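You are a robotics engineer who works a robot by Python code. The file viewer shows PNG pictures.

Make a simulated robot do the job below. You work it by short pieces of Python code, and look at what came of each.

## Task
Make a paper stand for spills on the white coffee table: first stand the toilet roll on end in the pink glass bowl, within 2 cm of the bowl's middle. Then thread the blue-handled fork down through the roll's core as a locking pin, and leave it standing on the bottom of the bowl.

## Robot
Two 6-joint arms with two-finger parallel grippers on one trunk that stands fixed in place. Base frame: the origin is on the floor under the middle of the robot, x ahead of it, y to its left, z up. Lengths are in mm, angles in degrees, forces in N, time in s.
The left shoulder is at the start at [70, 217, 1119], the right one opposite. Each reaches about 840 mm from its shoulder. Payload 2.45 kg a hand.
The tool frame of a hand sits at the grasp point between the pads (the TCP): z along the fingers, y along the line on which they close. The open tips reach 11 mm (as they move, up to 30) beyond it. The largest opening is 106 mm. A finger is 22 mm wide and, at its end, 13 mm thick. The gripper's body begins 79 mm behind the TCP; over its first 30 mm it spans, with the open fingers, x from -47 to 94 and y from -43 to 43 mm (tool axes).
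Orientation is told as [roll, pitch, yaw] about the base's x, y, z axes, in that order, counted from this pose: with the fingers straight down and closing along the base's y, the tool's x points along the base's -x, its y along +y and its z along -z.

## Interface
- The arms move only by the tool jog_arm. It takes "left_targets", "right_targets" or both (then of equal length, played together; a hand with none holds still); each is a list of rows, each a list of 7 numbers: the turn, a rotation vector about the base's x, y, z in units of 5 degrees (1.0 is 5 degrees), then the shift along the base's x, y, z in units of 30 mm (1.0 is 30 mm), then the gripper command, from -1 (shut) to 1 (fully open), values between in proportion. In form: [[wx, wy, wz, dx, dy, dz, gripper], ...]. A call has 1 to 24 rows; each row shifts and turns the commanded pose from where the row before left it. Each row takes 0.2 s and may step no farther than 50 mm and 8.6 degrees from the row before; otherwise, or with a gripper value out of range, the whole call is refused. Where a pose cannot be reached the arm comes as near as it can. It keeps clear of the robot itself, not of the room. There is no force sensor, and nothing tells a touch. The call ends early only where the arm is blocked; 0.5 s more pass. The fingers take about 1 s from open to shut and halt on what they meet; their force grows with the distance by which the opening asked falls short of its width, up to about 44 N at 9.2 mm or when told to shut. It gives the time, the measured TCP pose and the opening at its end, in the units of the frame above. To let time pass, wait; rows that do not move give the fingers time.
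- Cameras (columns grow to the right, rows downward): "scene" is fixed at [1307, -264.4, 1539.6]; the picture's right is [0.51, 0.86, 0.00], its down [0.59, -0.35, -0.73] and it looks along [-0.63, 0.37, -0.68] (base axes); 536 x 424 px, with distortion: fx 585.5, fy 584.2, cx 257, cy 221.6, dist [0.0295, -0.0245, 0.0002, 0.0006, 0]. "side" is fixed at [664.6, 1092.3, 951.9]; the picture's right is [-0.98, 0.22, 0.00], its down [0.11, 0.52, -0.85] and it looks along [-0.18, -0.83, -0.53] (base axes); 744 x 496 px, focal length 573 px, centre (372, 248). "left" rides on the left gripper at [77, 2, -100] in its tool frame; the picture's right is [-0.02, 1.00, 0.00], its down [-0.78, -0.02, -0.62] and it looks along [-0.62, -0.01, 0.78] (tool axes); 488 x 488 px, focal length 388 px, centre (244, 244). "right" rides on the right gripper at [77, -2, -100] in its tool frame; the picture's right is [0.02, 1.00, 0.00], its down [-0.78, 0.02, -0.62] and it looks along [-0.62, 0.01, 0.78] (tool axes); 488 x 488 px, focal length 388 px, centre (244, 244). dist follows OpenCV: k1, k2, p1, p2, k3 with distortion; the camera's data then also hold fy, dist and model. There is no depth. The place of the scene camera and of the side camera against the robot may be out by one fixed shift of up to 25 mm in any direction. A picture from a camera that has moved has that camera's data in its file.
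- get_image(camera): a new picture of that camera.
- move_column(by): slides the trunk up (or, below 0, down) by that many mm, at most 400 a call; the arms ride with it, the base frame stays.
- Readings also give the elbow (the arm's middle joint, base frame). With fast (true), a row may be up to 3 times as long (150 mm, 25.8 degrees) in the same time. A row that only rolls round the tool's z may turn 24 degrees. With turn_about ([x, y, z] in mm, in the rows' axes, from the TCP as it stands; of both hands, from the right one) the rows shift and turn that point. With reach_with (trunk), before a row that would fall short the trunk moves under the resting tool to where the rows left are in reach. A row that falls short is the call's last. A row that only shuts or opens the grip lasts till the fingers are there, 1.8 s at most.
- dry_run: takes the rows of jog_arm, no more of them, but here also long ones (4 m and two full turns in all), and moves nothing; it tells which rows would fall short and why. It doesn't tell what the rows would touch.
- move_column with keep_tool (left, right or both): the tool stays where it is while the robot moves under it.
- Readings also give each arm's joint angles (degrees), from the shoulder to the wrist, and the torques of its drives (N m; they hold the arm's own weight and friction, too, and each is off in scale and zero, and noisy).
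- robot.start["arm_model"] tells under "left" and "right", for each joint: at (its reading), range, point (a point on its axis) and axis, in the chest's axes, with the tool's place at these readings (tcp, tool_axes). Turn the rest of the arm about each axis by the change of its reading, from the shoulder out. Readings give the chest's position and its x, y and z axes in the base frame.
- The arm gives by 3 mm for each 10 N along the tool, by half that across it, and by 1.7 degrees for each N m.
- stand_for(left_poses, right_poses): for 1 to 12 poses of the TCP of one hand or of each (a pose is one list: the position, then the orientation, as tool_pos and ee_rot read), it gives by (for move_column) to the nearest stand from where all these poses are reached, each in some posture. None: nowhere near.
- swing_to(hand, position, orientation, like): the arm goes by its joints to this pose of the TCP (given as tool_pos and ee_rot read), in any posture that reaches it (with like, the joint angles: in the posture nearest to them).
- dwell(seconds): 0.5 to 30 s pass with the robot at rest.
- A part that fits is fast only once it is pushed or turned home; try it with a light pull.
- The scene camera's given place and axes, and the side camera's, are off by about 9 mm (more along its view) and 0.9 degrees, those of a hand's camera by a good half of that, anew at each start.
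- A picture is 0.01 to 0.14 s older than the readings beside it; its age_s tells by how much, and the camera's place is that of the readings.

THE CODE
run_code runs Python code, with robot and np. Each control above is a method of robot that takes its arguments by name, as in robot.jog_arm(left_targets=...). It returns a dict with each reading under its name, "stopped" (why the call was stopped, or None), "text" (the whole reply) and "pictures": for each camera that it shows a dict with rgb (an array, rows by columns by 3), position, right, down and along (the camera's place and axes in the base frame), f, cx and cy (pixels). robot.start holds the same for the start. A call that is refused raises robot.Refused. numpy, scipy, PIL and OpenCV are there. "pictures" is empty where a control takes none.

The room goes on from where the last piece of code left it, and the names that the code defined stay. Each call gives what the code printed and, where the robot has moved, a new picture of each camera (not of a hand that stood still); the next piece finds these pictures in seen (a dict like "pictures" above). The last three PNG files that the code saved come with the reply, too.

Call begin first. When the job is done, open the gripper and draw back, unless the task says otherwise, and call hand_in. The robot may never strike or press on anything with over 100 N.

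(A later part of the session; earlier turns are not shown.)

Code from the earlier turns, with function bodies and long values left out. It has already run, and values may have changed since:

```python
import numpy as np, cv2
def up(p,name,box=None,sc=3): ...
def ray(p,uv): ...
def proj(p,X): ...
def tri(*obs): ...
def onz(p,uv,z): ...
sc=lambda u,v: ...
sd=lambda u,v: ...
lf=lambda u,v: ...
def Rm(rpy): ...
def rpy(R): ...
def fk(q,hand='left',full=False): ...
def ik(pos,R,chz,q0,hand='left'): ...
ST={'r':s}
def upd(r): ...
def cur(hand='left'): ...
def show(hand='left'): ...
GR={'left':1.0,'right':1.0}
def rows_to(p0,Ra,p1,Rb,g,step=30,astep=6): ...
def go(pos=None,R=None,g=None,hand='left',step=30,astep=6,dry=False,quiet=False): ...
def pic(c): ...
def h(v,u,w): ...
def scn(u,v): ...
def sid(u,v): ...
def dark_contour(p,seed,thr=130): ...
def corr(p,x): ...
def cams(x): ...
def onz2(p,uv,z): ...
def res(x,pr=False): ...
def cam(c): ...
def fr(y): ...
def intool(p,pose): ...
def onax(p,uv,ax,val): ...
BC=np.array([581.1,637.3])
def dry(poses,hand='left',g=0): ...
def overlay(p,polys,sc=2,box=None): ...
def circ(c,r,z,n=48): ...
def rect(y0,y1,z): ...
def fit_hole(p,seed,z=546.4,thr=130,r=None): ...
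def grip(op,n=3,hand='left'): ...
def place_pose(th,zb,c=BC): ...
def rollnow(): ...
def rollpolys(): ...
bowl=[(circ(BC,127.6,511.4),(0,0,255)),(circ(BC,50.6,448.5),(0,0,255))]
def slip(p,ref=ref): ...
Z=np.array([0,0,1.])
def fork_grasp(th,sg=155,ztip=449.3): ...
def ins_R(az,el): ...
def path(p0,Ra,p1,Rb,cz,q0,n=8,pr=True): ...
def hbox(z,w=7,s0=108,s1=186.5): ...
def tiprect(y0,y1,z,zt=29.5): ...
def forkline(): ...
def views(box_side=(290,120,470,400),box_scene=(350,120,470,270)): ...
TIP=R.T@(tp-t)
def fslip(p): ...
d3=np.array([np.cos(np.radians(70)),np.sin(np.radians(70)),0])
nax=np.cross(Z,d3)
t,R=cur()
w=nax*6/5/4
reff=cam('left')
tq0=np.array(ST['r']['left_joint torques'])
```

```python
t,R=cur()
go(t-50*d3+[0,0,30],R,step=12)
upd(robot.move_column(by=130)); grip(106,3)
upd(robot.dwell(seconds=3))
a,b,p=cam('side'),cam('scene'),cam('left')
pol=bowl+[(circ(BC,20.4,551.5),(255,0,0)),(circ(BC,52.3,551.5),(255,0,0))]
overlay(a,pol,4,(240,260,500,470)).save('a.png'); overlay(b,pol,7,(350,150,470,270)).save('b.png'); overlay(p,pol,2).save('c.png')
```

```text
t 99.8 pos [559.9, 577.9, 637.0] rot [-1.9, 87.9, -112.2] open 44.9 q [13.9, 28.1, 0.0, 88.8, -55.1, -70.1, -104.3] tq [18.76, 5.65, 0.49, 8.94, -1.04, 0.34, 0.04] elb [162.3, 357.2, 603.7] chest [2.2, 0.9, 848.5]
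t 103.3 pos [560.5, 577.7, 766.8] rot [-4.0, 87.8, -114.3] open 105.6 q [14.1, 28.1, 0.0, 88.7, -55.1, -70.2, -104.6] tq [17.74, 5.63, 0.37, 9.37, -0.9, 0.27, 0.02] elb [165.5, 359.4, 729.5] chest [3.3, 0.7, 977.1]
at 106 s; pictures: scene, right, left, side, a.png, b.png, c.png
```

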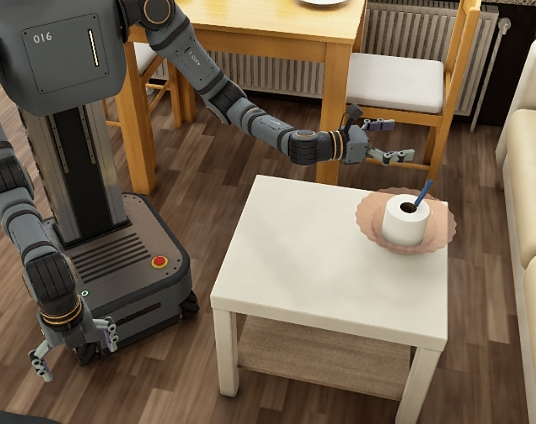

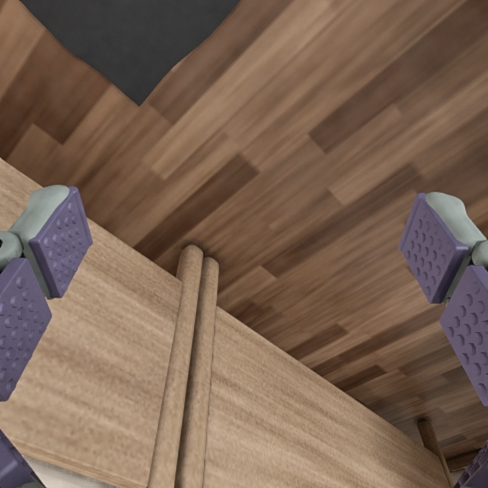

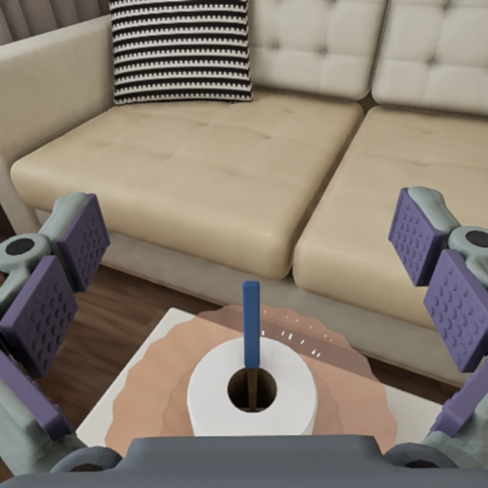

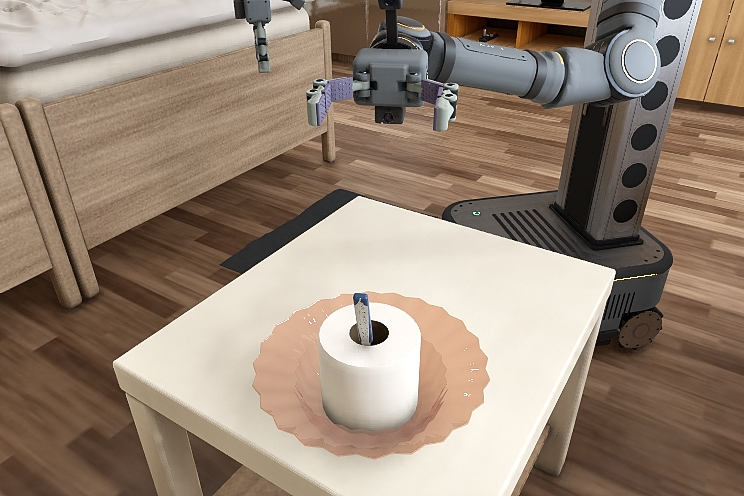

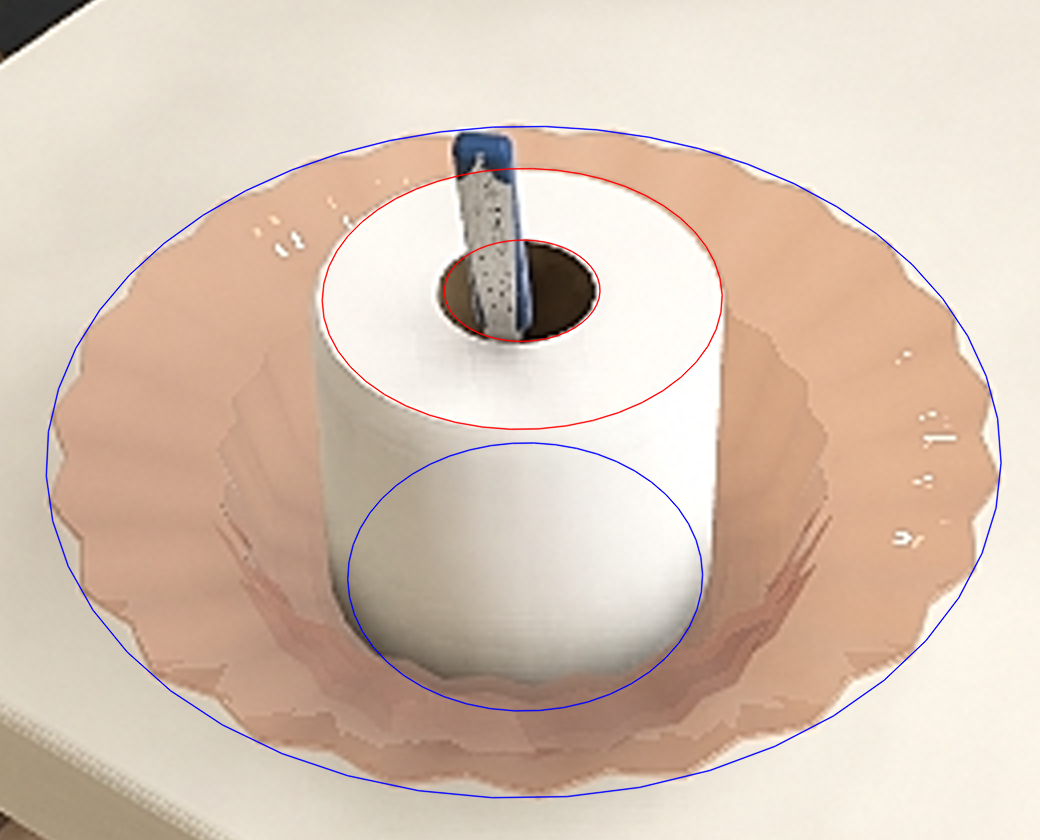

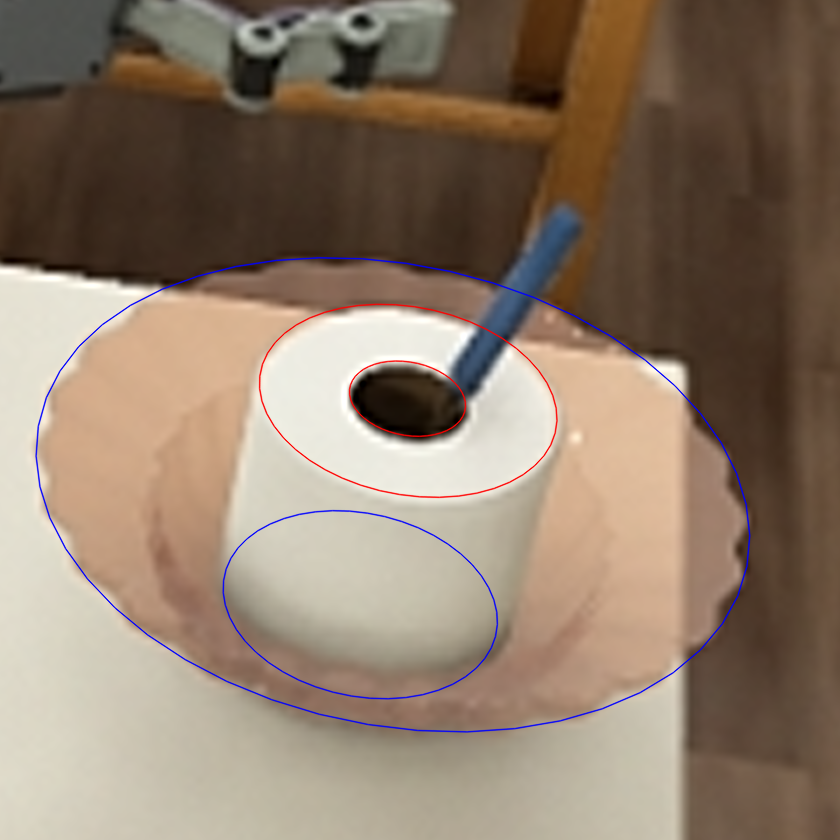

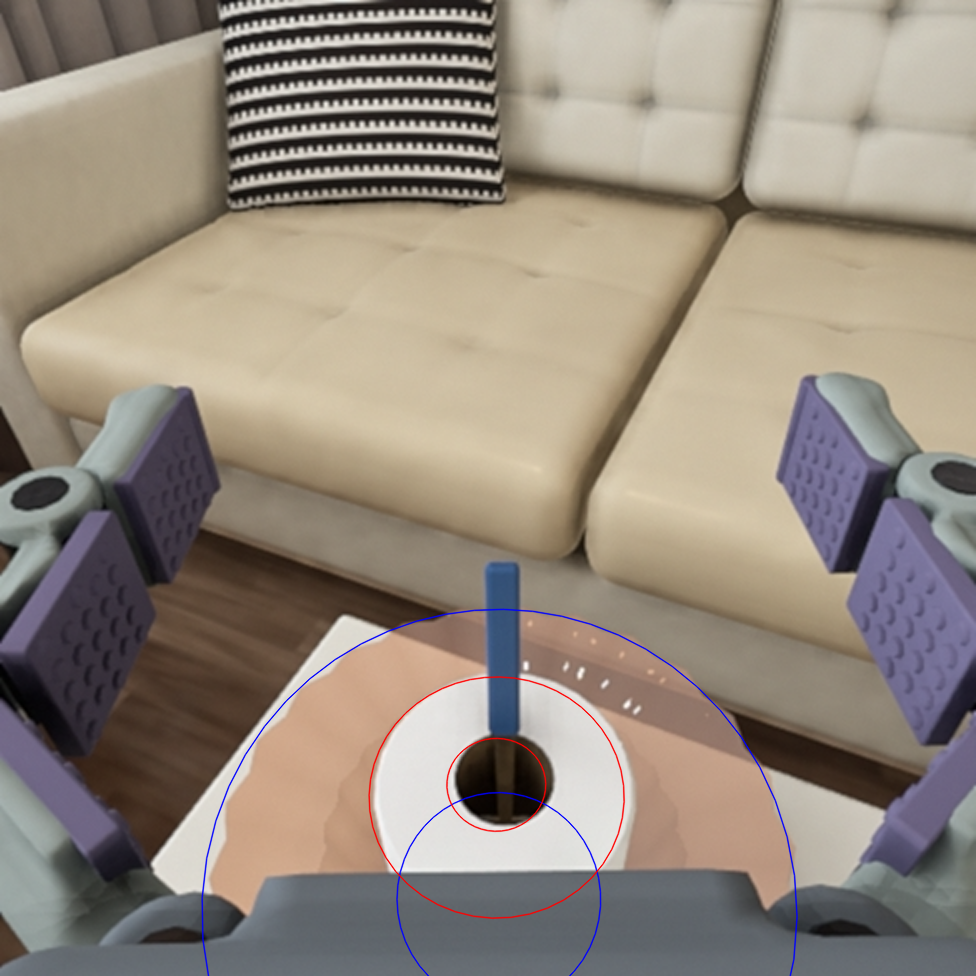

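```python
top,er=tri((a,(240+482/4,260+138/4)),(b,(350+568/7,150+213/7)),(p,(503/2,565/2)));print('handle top',top,er)
bot,er=tri((a,(240+503/4,260+326/4)),(b,(350+463/7,150+386/7)),(p,(504/2,733/2)));print('handle bottom',bot,er)
ax=(bot-top)/np.linalg.norm(bot-top); print('lean',np.degrees(np.arccos(-ax[2])).round(1),'tines',(top+189*ax).round(1))
hc,er=tri((a,(240+518/4,260+292/4)),(b,(350+408/7,150+401/7)));print('core',hc,er,'off bowl middle',np.linalg.norm(hc[:2]-BC).round(1))
t,R=cur(); go(t-70*d3+[-20,0,10],R,step=20)
upd(robot.dwell(seconds=3))
up(cam('scene'),'a.png',(200,120,480,360),3.5)
```

```text
handle top [599.  677.5 632.9] [1.0, 1.3, 1.8]
handle bottom [590.4 654.9 556. ] [0.7, 0.5, 1.0]
lean 17.5 tines [578.8 624.5 452.6]
core [582.  637.1 550.8] [0.2, 0.2] off bowl middle 0.9
t 107.7 pos [514.7, 513.8, 779.1] rot [-4.5, 87.8, -114.8] open 105.6 q [5.3, 22.6, 0.0, 105.3, -59.3, -77.5, -110.4] tq [15.57, 3.97, 0.37, 8.94, -0.98, 0.4, 0.02] elb [123.5, 331.2, 709.6] chest [3.2, 0.6, 977.1]
at 111 s; pictures: scene, left, side, a.png
```

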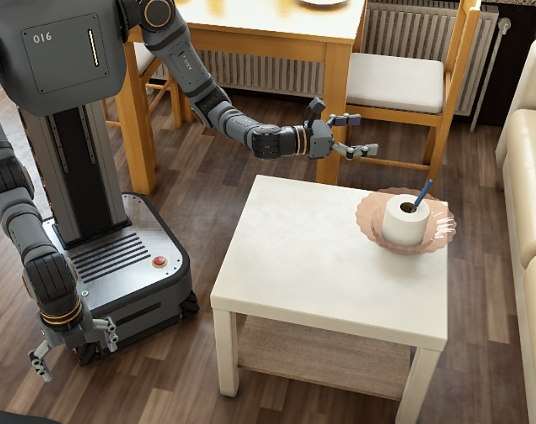

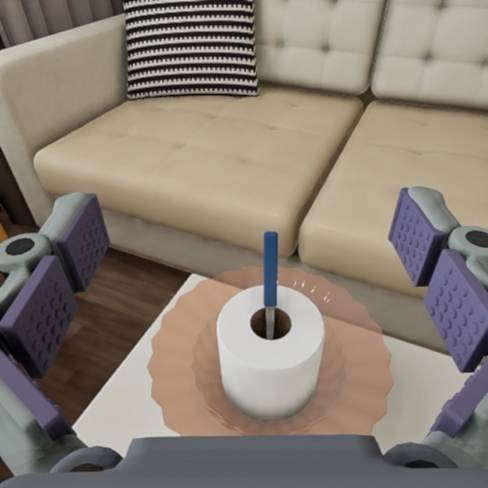

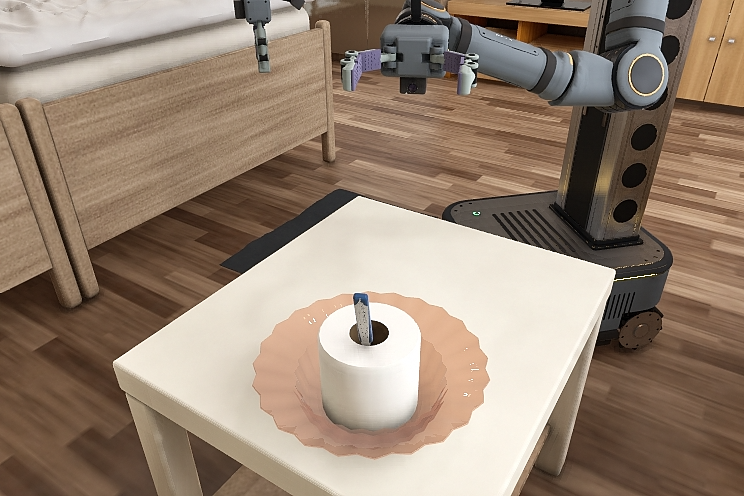

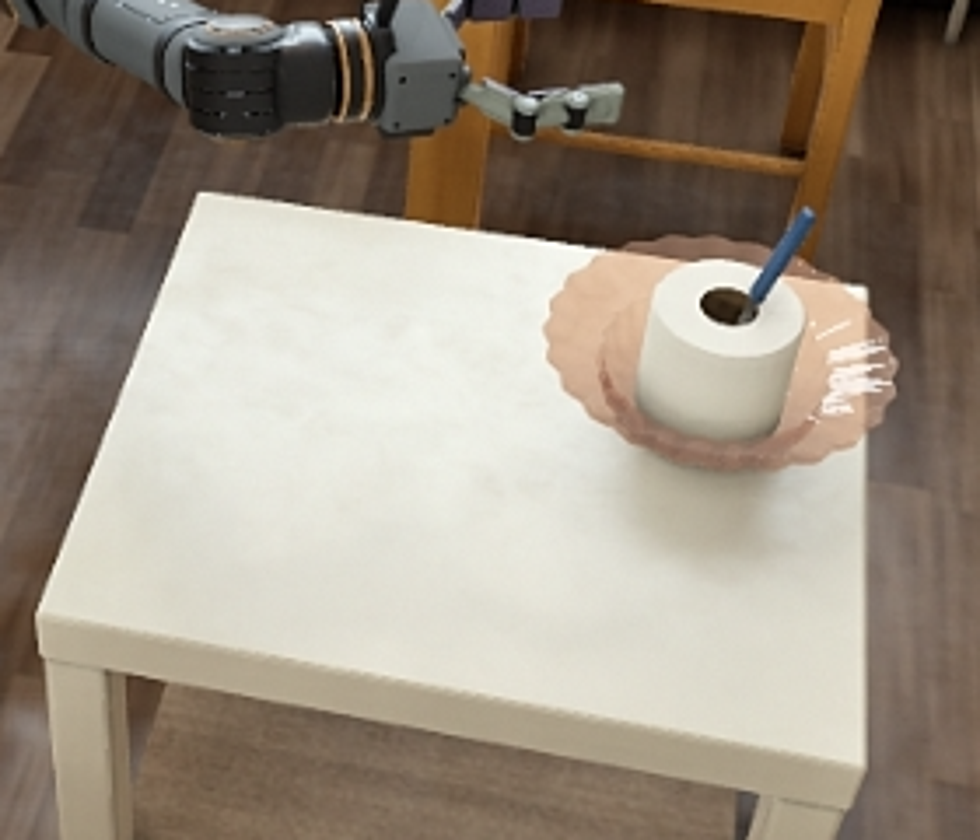

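Request:
hand_in()

```text
Handed in.
```

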